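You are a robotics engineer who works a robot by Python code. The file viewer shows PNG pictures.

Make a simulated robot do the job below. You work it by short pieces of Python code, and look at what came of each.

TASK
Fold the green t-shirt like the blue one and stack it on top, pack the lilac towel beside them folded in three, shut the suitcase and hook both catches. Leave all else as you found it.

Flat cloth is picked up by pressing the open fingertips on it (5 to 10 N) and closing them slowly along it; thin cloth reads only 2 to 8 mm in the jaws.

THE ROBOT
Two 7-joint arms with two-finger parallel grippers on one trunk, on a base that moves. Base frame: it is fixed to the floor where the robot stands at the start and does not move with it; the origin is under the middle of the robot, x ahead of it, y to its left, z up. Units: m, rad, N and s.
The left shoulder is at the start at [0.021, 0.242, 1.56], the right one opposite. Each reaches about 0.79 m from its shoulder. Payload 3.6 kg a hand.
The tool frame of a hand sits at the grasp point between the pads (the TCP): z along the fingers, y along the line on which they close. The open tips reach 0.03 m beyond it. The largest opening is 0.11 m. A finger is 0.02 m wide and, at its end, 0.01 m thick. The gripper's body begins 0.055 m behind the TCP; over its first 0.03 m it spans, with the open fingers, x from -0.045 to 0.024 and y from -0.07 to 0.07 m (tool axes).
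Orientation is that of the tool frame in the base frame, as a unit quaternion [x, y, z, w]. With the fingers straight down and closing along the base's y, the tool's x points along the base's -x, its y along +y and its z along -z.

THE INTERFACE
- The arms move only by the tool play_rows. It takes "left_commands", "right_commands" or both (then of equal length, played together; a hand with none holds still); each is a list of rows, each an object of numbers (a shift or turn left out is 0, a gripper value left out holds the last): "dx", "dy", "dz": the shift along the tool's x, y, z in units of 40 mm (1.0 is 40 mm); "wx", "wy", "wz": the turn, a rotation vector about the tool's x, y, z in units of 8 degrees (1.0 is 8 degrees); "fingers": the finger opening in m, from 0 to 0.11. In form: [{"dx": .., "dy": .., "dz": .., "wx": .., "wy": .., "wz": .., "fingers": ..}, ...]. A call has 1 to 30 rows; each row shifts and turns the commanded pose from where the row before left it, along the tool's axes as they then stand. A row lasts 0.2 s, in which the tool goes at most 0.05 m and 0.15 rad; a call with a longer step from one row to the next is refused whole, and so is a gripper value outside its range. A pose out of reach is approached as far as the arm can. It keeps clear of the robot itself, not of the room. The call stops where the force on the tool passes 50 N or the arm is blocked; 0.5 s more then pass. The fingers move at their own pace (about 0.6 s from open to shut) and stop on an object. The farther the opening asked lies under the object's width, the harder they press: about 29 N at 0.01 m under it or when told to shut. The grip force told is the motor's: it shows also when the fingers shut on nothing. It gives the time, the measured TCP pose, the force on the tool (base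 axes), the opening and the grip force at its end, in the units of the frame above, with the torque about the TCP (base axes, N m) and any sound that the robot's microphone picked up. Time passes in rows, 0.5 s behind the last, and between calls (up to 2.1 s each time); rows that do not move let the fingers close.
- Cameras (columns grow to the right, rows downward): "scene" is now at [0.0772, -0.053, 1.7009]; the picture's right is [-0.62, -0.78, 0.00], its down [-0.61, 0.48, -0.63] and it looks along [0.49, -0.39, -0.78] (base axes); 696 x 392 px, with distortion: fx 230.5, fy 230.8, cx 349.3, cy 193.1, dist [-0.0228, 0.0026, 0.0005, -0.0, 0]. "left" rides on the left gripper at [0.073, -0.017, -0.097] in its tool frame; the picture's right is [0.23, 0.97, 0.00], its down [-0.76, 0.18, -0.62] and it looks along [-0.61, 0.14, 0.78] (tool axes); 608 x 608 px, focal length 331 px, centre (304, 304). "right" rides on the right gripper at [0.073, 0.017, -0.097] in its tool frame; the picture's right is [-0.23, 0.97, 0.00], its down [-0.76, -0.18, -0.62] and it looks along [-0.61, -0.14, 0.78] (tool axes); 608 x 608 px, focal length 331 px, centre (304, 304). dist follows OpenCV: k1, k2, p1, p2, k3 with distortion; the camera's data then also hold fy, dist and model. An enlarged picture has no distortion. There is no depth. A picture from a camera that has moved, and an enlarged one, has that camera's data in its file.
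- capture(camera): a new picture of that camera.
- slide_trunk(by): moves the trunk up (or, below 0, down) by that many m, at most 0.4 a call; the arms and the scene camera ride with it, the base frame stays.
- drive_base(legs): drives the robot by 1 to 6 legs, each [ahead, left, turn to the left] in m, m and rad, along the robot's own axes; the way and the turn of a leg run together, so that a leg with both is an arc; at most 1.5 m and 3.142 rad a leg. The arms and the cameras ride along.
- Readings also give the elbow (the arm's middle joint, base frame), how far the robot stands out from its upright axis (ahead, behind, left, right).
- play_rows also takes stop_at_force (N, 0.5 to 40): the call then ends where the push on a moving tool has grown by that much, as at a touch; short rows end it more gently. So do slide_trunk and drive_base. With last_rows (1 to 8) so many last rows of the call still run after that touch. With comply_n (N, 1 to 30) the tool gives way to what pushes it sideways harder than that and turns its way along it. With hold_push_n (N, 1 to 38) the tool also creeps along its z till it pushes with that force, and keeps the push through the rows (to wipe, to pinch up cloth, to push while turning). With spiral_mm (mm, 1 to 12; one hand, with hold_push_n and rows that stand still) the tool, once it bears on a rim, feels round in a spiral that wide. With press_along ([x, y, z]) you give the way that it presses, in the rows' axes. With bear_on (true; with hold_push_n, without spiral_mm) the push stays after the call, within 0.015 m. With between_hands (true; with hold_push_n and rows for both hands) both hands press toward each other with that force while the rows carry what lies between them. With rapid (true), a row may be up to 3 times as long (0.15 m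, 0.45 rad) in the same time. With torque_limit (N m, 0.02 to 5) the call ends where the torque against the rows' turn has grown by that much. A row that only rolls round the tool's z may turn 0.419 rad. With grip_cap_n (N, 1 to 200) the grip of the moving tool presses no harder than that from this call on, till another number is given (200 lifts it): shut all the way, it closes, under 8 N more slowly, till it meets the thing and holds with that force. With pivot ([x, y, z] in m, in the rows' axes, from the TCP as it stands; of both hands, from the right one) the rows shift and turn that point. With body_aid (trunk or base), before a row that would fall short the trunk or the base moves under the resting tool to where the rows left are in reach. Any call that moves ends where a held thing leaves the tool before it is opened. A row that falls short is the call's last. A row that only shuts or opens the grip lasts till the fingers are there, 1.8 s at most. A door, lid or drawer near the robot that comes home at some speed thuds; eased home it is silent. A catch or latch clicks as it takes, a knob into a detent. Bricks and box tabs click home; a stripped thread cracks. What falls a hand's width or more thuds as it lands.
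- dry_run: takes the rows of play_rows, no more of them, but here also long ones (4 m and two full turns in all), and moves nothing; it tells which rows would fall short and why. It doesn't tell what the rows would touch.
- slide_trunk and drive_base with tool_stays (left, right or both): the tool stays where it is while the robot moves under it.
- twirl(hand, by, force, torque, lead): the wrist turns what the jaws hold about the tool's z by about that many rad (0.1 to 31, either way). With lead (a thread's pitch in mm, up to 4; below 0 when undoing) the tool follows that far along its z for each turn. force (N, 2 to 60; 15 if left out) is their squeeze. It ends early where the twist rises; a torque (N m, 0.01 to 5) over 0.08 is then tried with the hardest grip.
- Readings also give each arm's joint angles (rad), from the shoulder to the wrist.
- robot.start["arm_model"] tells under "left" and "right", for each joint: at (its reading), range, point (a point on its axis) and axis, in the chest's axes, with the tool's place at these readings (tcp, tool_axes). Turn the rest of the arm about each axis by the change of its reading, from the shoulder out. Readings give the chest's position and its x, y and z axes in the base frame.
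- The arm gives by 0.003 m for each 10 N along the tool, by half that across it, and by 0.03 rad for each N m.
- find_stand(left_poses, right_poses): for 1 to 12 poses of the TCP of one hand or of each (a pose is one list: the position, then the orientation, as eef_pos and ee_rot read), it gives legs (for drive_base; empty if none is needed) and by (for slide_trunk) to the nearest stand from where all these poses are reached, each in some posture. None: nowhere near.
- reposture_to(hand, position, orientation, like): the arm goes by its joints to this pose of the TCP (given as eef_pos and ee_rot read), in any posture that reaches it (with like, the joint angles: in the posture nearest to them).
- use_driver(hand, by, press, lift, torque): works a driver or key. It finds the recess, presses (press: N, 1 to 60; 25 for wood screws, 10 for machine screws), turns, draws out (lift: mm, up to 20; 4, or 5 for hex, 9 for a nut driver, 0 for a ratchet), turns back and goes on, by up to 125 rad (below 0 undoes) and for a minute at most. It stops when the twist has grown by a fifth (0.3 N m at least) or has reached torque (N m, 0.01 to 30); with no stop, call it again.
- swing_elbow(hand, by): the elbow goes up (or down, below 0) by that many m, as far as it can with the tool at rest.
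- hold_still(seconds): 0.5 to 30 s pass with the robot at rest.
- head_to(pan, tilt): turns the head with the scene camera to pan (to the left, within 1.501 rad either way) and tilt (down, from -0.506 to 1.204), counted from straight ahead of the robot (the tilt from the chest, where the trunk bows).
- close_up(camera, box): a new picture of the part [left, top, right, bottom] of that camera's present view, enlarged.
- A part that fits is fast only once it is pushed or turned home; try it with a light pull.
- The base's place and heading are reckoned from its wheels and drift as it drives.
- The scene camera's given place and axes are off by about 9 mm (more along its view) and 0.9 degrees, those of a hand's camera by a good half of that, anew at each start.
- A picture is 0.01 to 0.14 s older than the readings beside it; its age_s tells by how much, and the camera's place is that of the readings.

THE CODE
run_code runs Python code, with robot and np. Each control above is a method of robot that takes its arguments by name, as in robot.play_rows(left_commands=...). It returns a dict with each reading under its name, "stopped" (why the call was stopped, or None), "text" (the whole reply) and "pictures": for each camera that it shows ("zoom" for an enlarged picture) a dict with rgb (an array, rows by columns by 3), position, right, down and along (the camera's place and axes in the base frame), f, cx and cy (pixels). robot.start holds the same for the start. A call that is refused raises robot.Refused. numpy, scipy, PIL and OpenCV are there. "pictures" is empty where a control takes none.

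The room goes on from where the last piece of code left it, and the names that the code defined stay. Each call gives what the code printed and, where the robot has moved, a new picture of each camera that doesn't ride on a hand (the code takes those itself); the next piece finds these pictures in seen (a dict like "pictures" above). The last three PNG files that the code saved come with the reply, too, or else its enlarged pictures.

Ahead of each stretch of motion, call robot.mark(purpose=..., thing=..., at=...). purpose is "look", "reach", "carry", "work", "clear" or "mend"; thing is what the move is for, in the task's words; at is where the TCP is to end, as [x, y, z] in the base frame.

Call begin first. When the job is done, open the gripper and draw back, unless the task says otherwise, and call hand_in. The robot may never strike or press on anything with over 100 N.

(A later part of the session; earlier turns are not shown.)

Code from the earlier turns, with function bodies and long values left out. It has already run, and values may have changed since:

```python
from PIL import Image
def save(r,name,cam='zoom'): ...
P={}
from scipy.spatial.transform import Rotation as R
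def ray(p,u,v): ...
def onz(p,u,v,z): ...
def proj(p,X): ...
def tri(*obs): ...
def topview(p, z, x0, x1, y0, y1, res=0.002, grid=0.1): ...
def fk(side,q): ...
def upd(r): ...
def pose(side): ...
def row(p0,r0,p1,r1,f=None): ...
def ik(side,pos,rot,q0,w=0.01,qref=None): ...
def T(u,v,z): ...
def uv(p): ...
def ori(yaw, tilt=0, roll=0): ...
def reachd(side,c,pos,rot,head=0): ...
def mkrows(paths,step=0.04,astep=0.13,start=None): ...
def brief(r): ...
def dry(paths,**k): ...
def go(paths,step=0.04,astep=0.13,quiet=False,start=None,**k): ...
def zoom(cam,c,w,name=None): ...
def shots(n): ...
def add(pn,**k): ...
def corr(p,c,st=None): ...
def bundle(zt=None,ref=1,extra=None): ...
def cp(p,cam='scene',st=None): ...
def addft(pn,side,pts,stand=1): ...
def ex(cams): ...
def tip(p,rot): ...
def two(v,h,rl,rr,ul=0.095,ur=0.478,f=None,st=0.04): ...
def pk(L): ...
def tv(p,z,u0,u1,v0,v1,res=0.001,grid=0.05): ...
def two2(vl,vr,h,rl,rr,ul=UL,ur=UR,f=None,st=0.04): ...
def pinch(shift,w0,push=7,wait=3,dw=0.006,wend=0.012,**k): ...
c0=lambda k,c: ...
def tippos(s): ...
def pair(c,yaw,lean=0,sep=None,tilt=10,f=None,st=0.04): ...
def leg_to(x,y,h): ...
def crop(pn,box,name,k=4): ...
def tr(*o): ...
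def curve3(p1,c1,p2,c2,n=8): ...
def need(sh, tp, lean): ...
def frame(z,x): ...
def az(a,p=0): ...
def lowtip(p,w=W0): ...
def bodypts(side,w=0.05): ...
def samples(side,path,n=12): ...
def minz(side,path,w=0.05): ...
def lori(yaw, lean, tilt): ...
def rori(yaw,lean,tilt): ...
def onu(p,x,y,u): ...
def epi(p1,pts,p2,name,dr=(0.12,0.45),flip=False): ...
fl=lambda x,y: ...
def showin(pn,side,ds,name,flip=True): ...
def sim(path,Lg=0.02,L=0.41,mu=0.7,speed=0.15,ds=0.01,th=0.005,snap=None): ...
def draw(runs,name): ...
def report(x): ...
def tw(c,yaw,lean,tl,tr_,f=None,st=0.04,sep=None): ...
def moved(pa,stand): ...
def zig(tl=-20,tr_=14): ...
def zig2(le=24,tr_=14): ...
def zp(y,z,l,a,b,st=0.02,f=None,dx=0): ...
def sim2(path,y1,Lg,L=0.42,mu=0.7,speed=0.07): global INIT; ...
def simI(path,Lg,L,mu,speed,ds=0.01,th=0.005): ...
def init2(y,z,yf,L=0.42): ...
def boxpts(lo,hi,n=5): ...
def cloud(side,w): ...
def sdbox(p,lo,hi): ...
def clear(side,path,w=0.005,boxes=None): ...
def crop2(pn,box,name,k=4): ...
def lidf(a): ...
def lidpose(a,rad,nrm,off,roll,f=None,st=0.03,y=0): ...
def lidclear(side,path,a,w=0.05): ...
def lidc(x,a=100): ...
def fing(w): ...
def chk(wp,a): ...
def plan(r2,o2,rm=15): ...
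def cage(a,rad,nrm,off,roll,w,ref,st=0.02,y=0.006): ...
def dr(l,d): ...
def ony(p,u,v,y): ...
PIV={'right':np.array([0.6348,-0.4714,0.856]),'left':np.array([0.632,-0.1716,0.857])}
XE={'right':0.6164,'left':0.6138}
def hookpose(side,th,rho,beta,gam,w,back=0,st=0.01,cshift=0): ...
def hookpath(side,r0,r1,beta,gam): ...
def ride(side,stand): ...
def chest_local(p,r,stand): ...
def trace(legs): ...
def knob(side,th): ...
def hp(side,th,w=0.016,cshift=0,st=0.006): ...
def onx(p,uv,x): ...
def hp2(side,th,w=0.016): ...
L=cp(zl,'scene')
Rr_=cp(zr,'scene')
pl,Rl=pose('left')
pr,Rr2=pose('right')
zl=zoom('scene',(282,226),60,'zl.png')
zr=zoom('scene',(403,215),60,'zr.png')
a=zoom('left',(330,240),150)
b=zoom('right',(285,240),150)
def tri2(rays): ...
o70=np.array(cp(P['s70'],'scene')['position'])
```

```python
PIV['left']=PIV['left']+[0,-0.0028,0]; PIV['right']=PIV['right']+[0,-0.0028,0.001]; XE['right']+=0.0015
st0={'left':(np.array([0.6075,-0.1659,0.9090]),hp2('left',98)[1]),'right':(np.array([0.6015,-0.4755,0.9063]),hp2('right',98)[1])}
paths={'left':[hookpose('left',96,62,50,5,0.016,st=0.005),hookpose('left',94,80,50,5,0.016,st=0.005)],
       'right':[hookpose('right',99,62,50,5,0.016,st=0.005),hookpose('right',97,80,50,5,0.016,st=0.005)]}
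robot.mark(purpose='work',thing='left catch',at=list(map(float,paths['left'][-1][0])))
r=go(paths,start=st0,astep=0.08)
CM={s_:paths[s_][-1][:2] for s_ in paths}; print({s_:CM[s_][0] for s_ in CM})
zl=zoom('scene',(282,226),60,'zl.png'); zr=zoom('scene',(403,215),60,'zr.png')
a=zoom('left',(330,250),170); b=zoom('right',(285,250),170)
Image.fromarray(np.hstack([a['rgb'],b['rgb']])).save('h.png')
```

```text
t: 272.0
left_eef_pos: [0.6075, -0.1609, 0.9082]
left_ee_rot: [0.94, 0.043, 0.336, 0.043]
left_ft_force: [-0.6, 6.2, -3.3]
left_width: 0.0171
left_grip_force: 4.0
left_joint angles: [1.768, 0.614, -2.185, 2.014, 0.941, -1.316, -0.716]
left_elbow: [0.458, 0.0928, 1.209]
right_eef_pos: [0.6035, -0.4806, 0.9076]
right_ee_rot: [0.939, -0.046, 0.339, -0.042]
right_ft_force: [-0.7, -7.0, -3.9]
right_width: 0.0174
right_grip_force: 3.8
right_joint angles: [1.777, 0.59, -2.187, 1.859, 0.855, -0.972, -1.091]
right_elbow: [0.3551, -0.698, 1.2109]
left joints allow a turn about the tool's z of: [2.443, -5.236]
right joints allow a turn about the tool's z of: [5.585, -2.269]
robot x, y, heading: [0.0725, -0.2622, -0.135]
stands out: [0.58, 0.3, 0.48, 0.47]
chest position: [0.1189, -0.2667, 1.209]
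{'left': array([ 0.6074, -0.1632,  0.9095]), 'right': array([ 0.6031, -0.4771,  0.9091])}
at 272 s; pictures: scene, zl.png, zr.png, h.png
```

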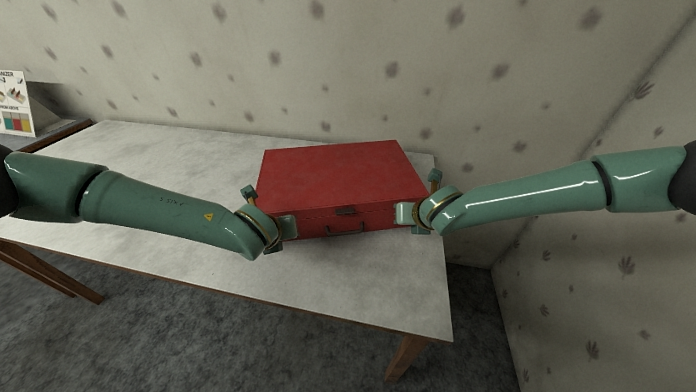

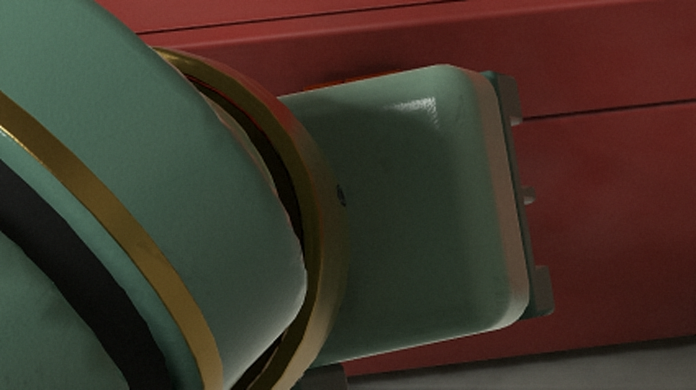

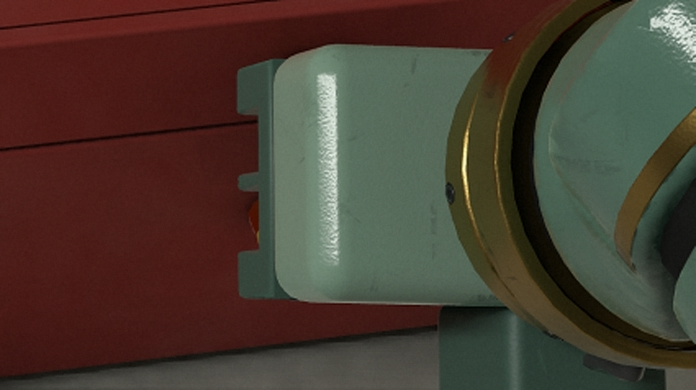

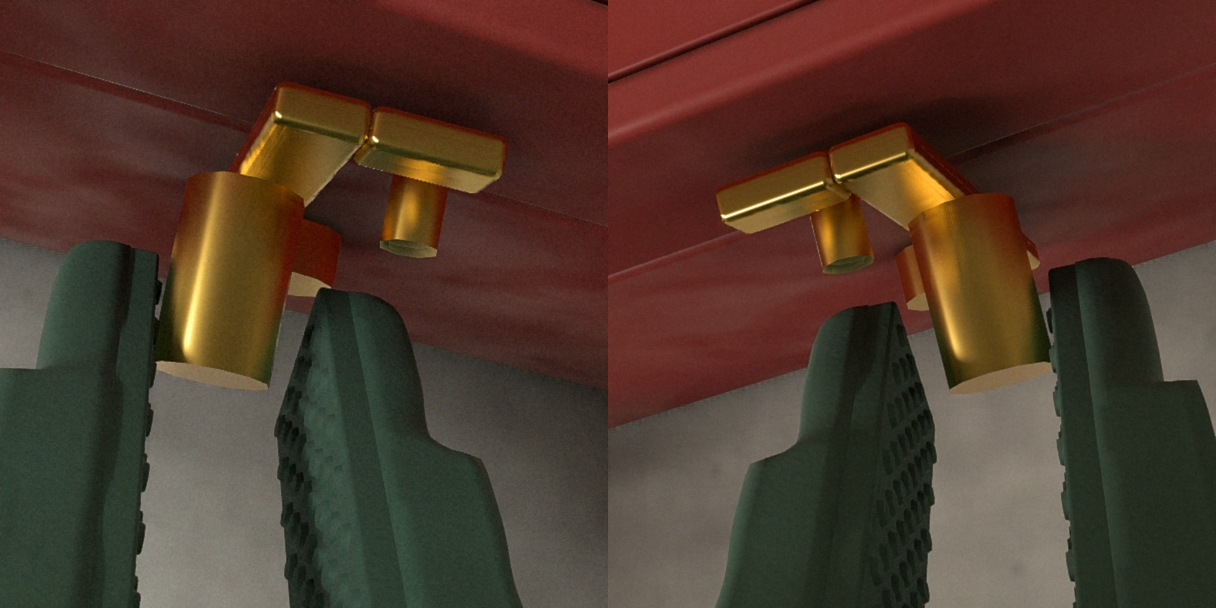

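```python
for zs,x,pts in ((zl,0.6435,[(525,118),(696,101)]),(zr,0.640,[(0,149),(256,122)])):
    q=[onx(cp(zs,'scene'),u,x) for u in pts]; d=q[1]-q[0]; print(np.round(q,4),np.degrees(np.arctan2(d[2],abs(d[1]))))
for side,hn,un,x in (('left',a,(409,247),0.6327),('right',b,(848-608,264),0.6315)):
    print(side,onx(cp(hn,side),un,x))
for side,h0,u0,hn,un in (('left',P['zl70'],(419,329),a,(409,247)),('right',P['zr70'],(202,347),b,(240,264))):
    print(ray(cp(hn,side),*un))
z0=zoom('scene',(342,215),200,'z.png')
```

```text
[[ 0.6435 -0.1968  0.8917]
 [ 0.6435 -0.2356  0.8917]] 0.11067501627244528
[[ 0.64   -0.3978  0.8992]
 [ 0.64   -0.4591  0.8999]] 0.6440450746511984
left [ 0.6327 -0.1695  0.9172]
right [ 0.6315 -0.4739  0.9123]
(array([ 0.6003, -0.1308,  1.0187]), array([ 0.2863, -0.3416, -0.8952]))
(array([ 0.5991, -0.5116,  1.0273]), array([ 0.2583,  0.3003, -0.9182]))
at 272 s; pictures: z.png
```

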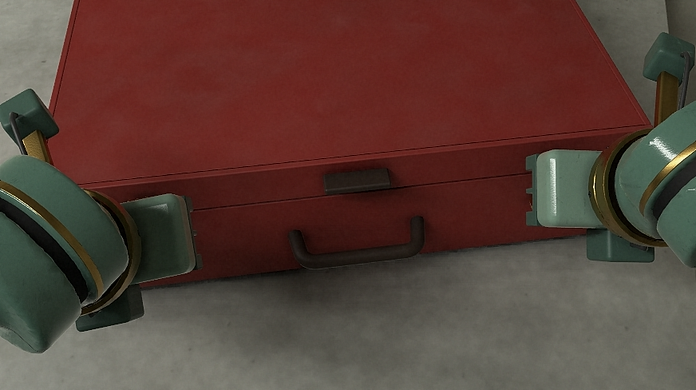

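```python
cl,cr=CM['left'],CM['right']
paths={'left':[(cl[0]+[0,-0.002,-0.007],cl[1],0.016,0.0025),(cl[0]+[0,-0.011,-0.007],cl[1],0.016,0.002)],
       'right':[(cr[0]+[0,0.0015,-0.007],cr[1],0.016,0.0025),(cr[0]+[0,0.0105,-0.007],cr[1],0.016,0.002)]}
robot.mark(purpose='work',thing='left catch',at=[0.6075,-0.165,0.902])
r=go(paths,start=CM,stop_at_force=30)
CM={s_:paths[s_][-1][:2] for s_ in paths}; print({s_:CM[s_][0] for s_ in CM})
z0=zoom('scene',(342,215),200,'z.png')
a=zoom('left',(330,250),170); b=zoom('right',(285,250),170)
Image.fromarray(np.hstack([a['rgb'],b['rgb']])).save('h.png')
```

```text
t: 274.1
left_eef_pos: [0.606, -0.1662, 0.9028]
left_ee_rot: [0.939, 0.047, 0.339, 0.034]
left_ft_force: [-3.7, 26.6, 4.6]
left_width: 0.0204
left_grip_force: 13.6
left_joint angles: [1.749, 0.581, -2.182, 1.991, 0.951, -1.351, -0.686]
left_elbow: [0.4621, 0.084, 1.2041]
right_eef_pos: [0.6024, -0.4782, 0.9015]
right_ee_rot: [0.938, -0.05, 0.341, -0.033]
right_ft_force: [-4.6, -26.4, -1.3]
right_width: 0.0207
right_grip_force: 13.2
right_joint angles: [1.758, 0.567, -2.183, 1.845, 0.855, -1.011, -1.061]
right_elbow: [0.3591, -0.692, 1.206]
left joints allow a turn about the tool's z of: [2.618, -5.236]
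right joints allow a turn about the tool's z of: [5.411, -2.269]
robot x, y, heading: [0.0725, -0.2622, -0.135]
stands out: [0.58, 0.3, 0.47, 0.46]
chest position: [0.1172, -0.267, 1.2091]
heard: click
{'left': array([ 0.6074, -0.1742,  0.9025]), 'right': array([ 0.6031, -0.4666,  0.9021])}
at 274 s; pictures: scene, z.png, h.png
```

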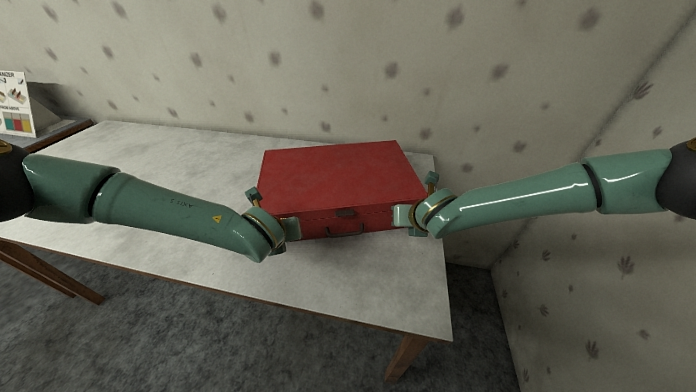

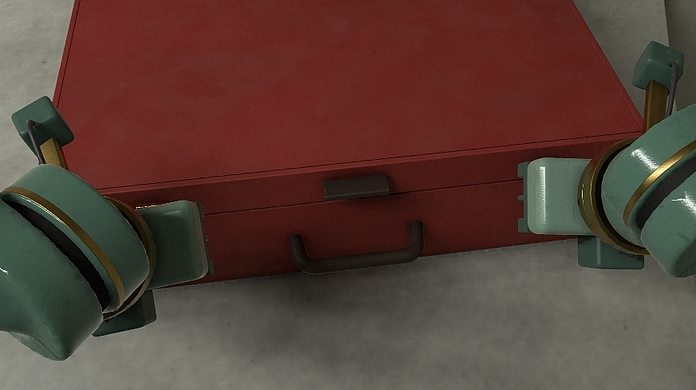

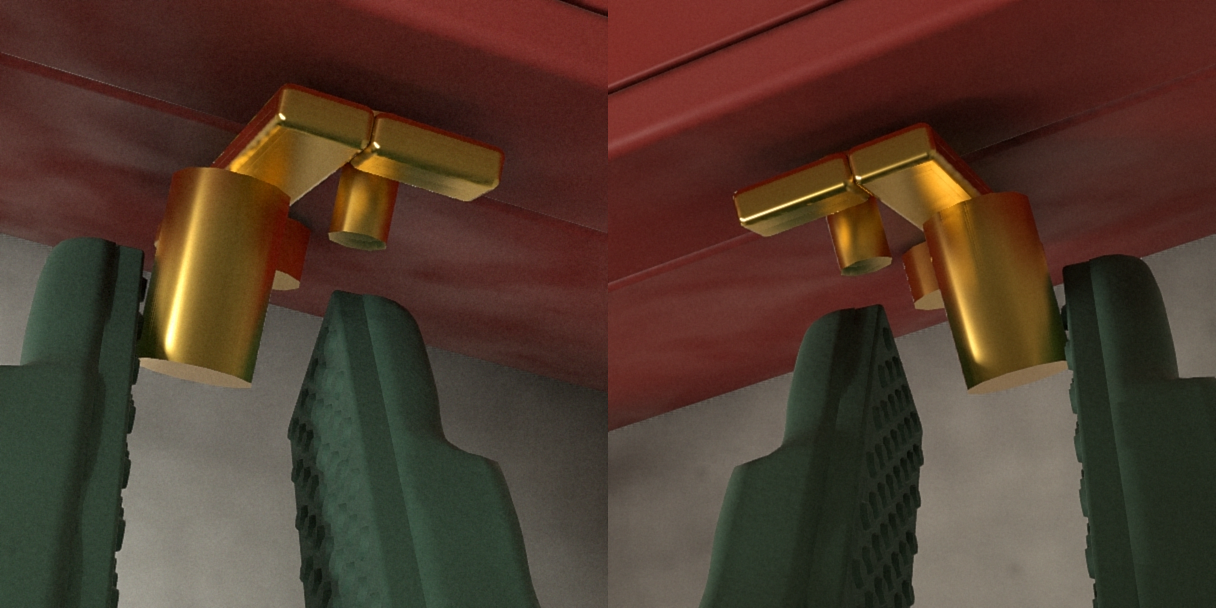

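```python
sc=cp(seen['scene'],'scene')
print('room corner',onz(sc,492,268,0),'wall foot',onz(sc,522,385,0))
cl,cr=CM['left'],CM['right']
zl_=cl[1].as_matrix()[:,2]; zr_=cr[1].as_matrix()[:,2]
L0=np.array([0.607,-0.162,0.903]); R0=np.array([0.603,-0.4825,0.9012])
paths={'left':[(L0,cl[1],0.022,0.004),(L0-0.008*zl_,cl[1],0.028,0.008),(L0-0.04*zl_,cl[1],0.03,0.02),(np.array([0.49,-0.04,1.02]),cl[1],0.08,0.035)],
       'right':[(R0,cr[1],0.022,0.004),(R0-0.008*zr_,cr[1],0.028,0.008),(R0-0.04*zr_,cr[1],0.03,0.02),(np.array([0.47,-0.58,1.02]),cr[1],0.08,0.035)]}
print(dry(paths))
```

```text
room corner [ 0.8597 -1.2937  0.    ] wall foot [ 0.2889 -1.0924  0.    ]
rows 10 | left hand would fall short: row 9, 10 (row 9: joint 4 at its end (1 is at the shoulder); short by 0.018 m and 0.0 rad; the last pose is in reach with the trunk moved by 0.1 m; with body_aid the robot looks for a place from which the rows are in reach)
left hand would fall short: row 9, 10 (row 9: joint 4 at its end (1 is at the shoulder); short by 0.018 m and 0.0 rad; the last pose is in reach with the trunk moved by 0.1 m; with body_aid the robot looks for a place from which the rows are in reach)
at 274 s; pictures: scene
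```

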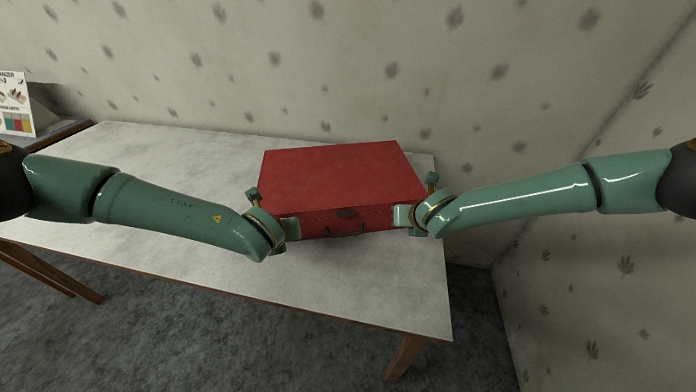

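```python
Ry=R.from_rotvec([0,np.radians(-15),0])
for pl_,pr_,Q in (((0.52,-0.03,0.97),(0.50,-0.60,0.97),R.identity()),((0.53,-0.02,0.98),(0.50,-0.61,0.98),R.identity()),((0.51,-0.03,0.97),(0.49,-0.60,0.97),R.from_rotvec([0,np.radians(15),0]))):
    paths['left'][-1]=(np.array(pl_),Q*cl[1],0.08,0.035); paths['right'][-1]=(np.array(pr_),Q*cr[1],0.08,0.035)
    print(pl_,'every row' in dry(paths))
```

```text
rows 10 | every row is in reach
(0.52, -0.03, 0.97) True
rows 10 | every row is in reach
(0.53, -0.02, 0.98) True
rows 10 | every row is in reach
(0.51, -0.03, 0.97) True
at 274 s; pictures: scene
```

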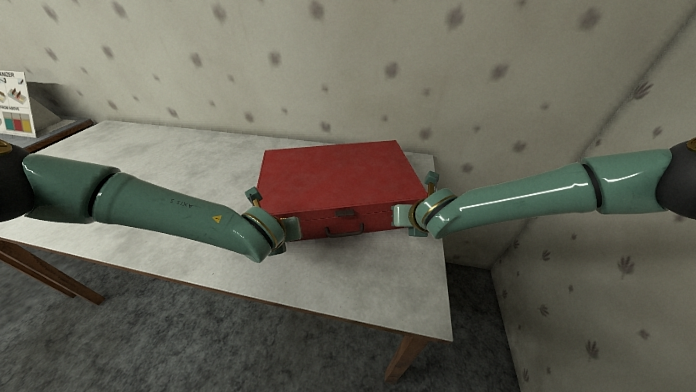

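```python
robot.mark(purpose='clear',thing='both catches',at=[0.51,-0.03,0.97])
r=go(paths,start=CM)
z0=zoom('scene',(342,205),220,'z.png')
zl=zoom('scene',(285,224),60,'zl.png'); zr=zoom('scene',(400,215),60,'zr.png')
```

```text
t: 277.2
left_eef_pos: [0.5119, -0.0285, 0.969]
left_ee_rot: [0.975, 0.045, 0.213, 0.041]
left_ft_force: [0.3, -0.2, 0.1]
left_width: 0.0804
left_grip_force: 0.1
left_joint angles: [1.969, 1.251, -2.147, 2.41, 1.33, -1.354, -1.222]
left_elbow: [0.3278, 0.2399, 1.225]
right_eef_pos: [0.4913, -0.6014, 0.9683]
right_ee_rot: [0.975, -0.047, 0.215, -0.038]
right_ft_force: [-0.4, 1.0, 0.2]
right_width: 0.0801
right_grip_force: 0.1
right_joint angles: [1.991, 1.157, -2.155, 2.183, 1.419, -1.107, -1.705]
right_elbow: [0.213, -0.8021, 1.235]
left joints allow a turn about the tool's z of: [1.745, -4.189]
right joints allow a turn about the tool's z of: [4.712, -1.222]
robot x, y, heading: [0.0726, -0.2622, -0.135]
stands out: [0.51, 0.3, 0.6, 0.59]
chest position: [0.1187, -0.2665, 1.21]
at 277 s; pictures: scene, z.png, zl.png, zr.png
```

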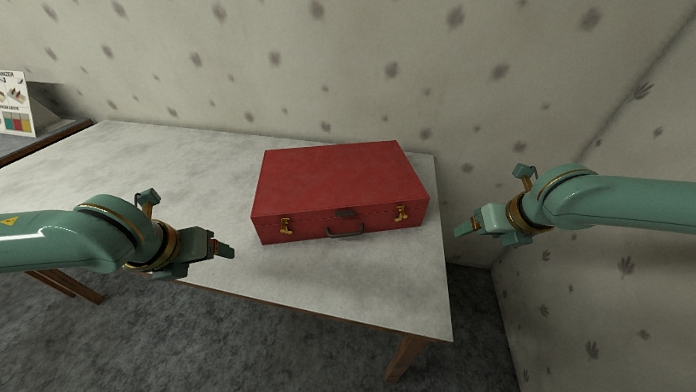

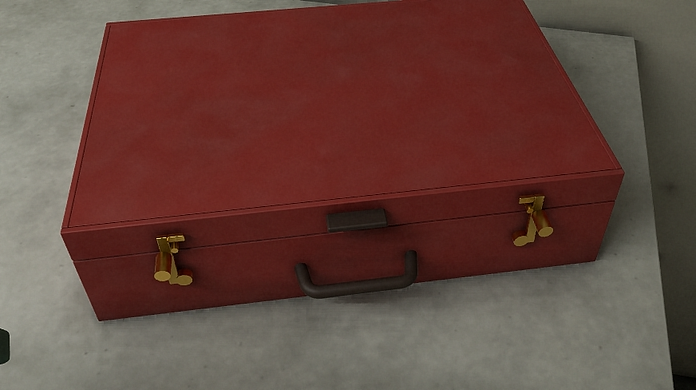

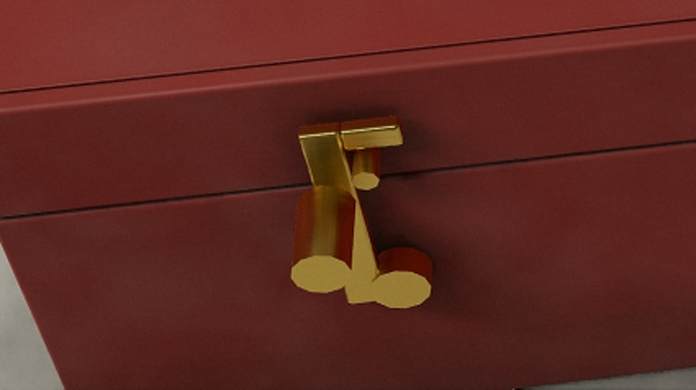

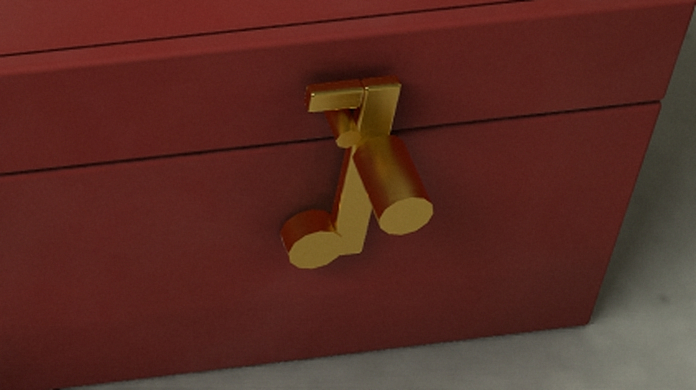

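```python
shots(75)
Image.fromarray(np.hstack([P['l75']['rgb'],P['r75']['rgb']])).save('h.png')
Z=cp(z0,'scene')
for nm,u,z in (('front-left top',(61,233),0.922),('front-right top',(624,172),0.922),('rear-left top',(106,23),0.922),('fl bottom',(99,320),0.802),('fr bottom',(596,261),0.802)):
    print(nm,onz(Z,*u,z).round(4))
for nm,p,x,pts in (('L',cp(zl,'scene'),0.638,[(350,303),(300,135),(398,125),(0,217),(696,141)]),('R',cp(zr,'scene'),0.635,[(361,252),(401,84),(309,94),(0,174),(660,101)])):
    q=[onx(p,u,x) for u in pts]
    ang=lambda d:np.degrees(np.arctan2(d[2],-d[1]))
    print(nm,'shank vs seam',ang(q[1]-q[0])-ang(q[4]-q[3]))
```

```text
front-left top [ 0.639  -0.0861  0.922 ]
front-right top [ 0.6476 -0.5558  0.922 ]
rear-left top [ 0.9503 -0.0792  0.922 ]
fl bottom [ 0.6401 -0.0854  0.802 ]
fr bottom [ 0.6469 -0.5568  0.802 ]
L shank vs seam 88.81303846608537
R shank vs seam 88.81612619984689
at 277 s; pictures: l.png, r.png, h.png
```

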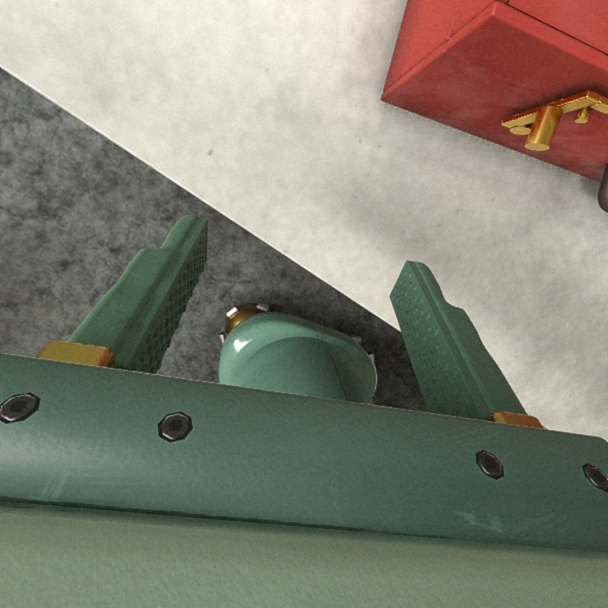

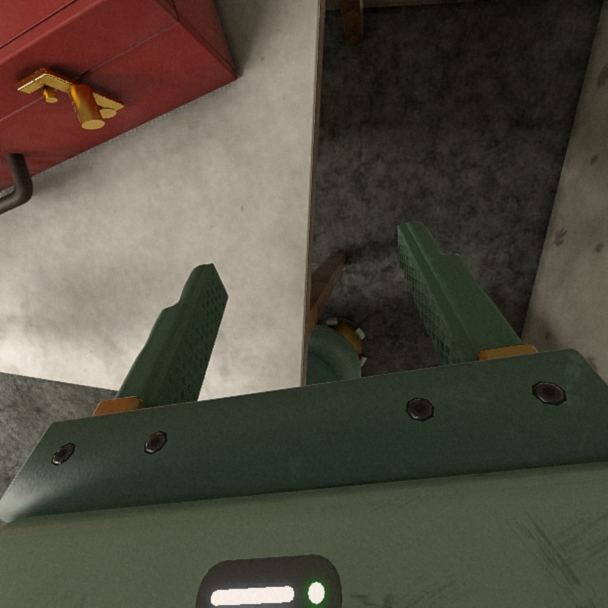

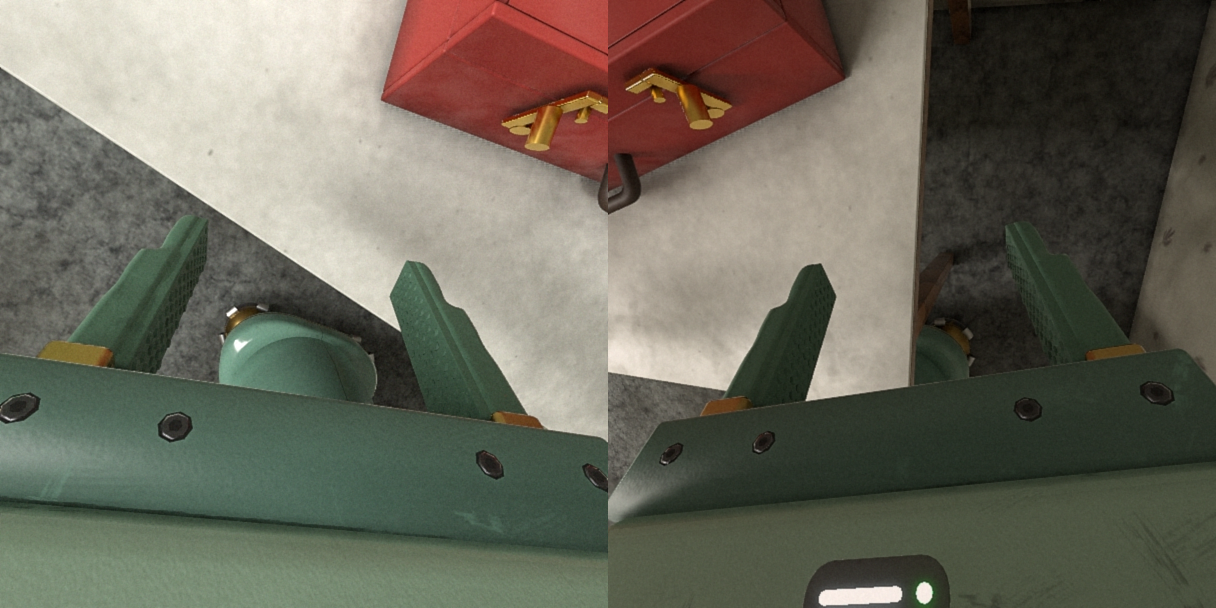

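Request:
hand_in()

```text
Handed in.
```

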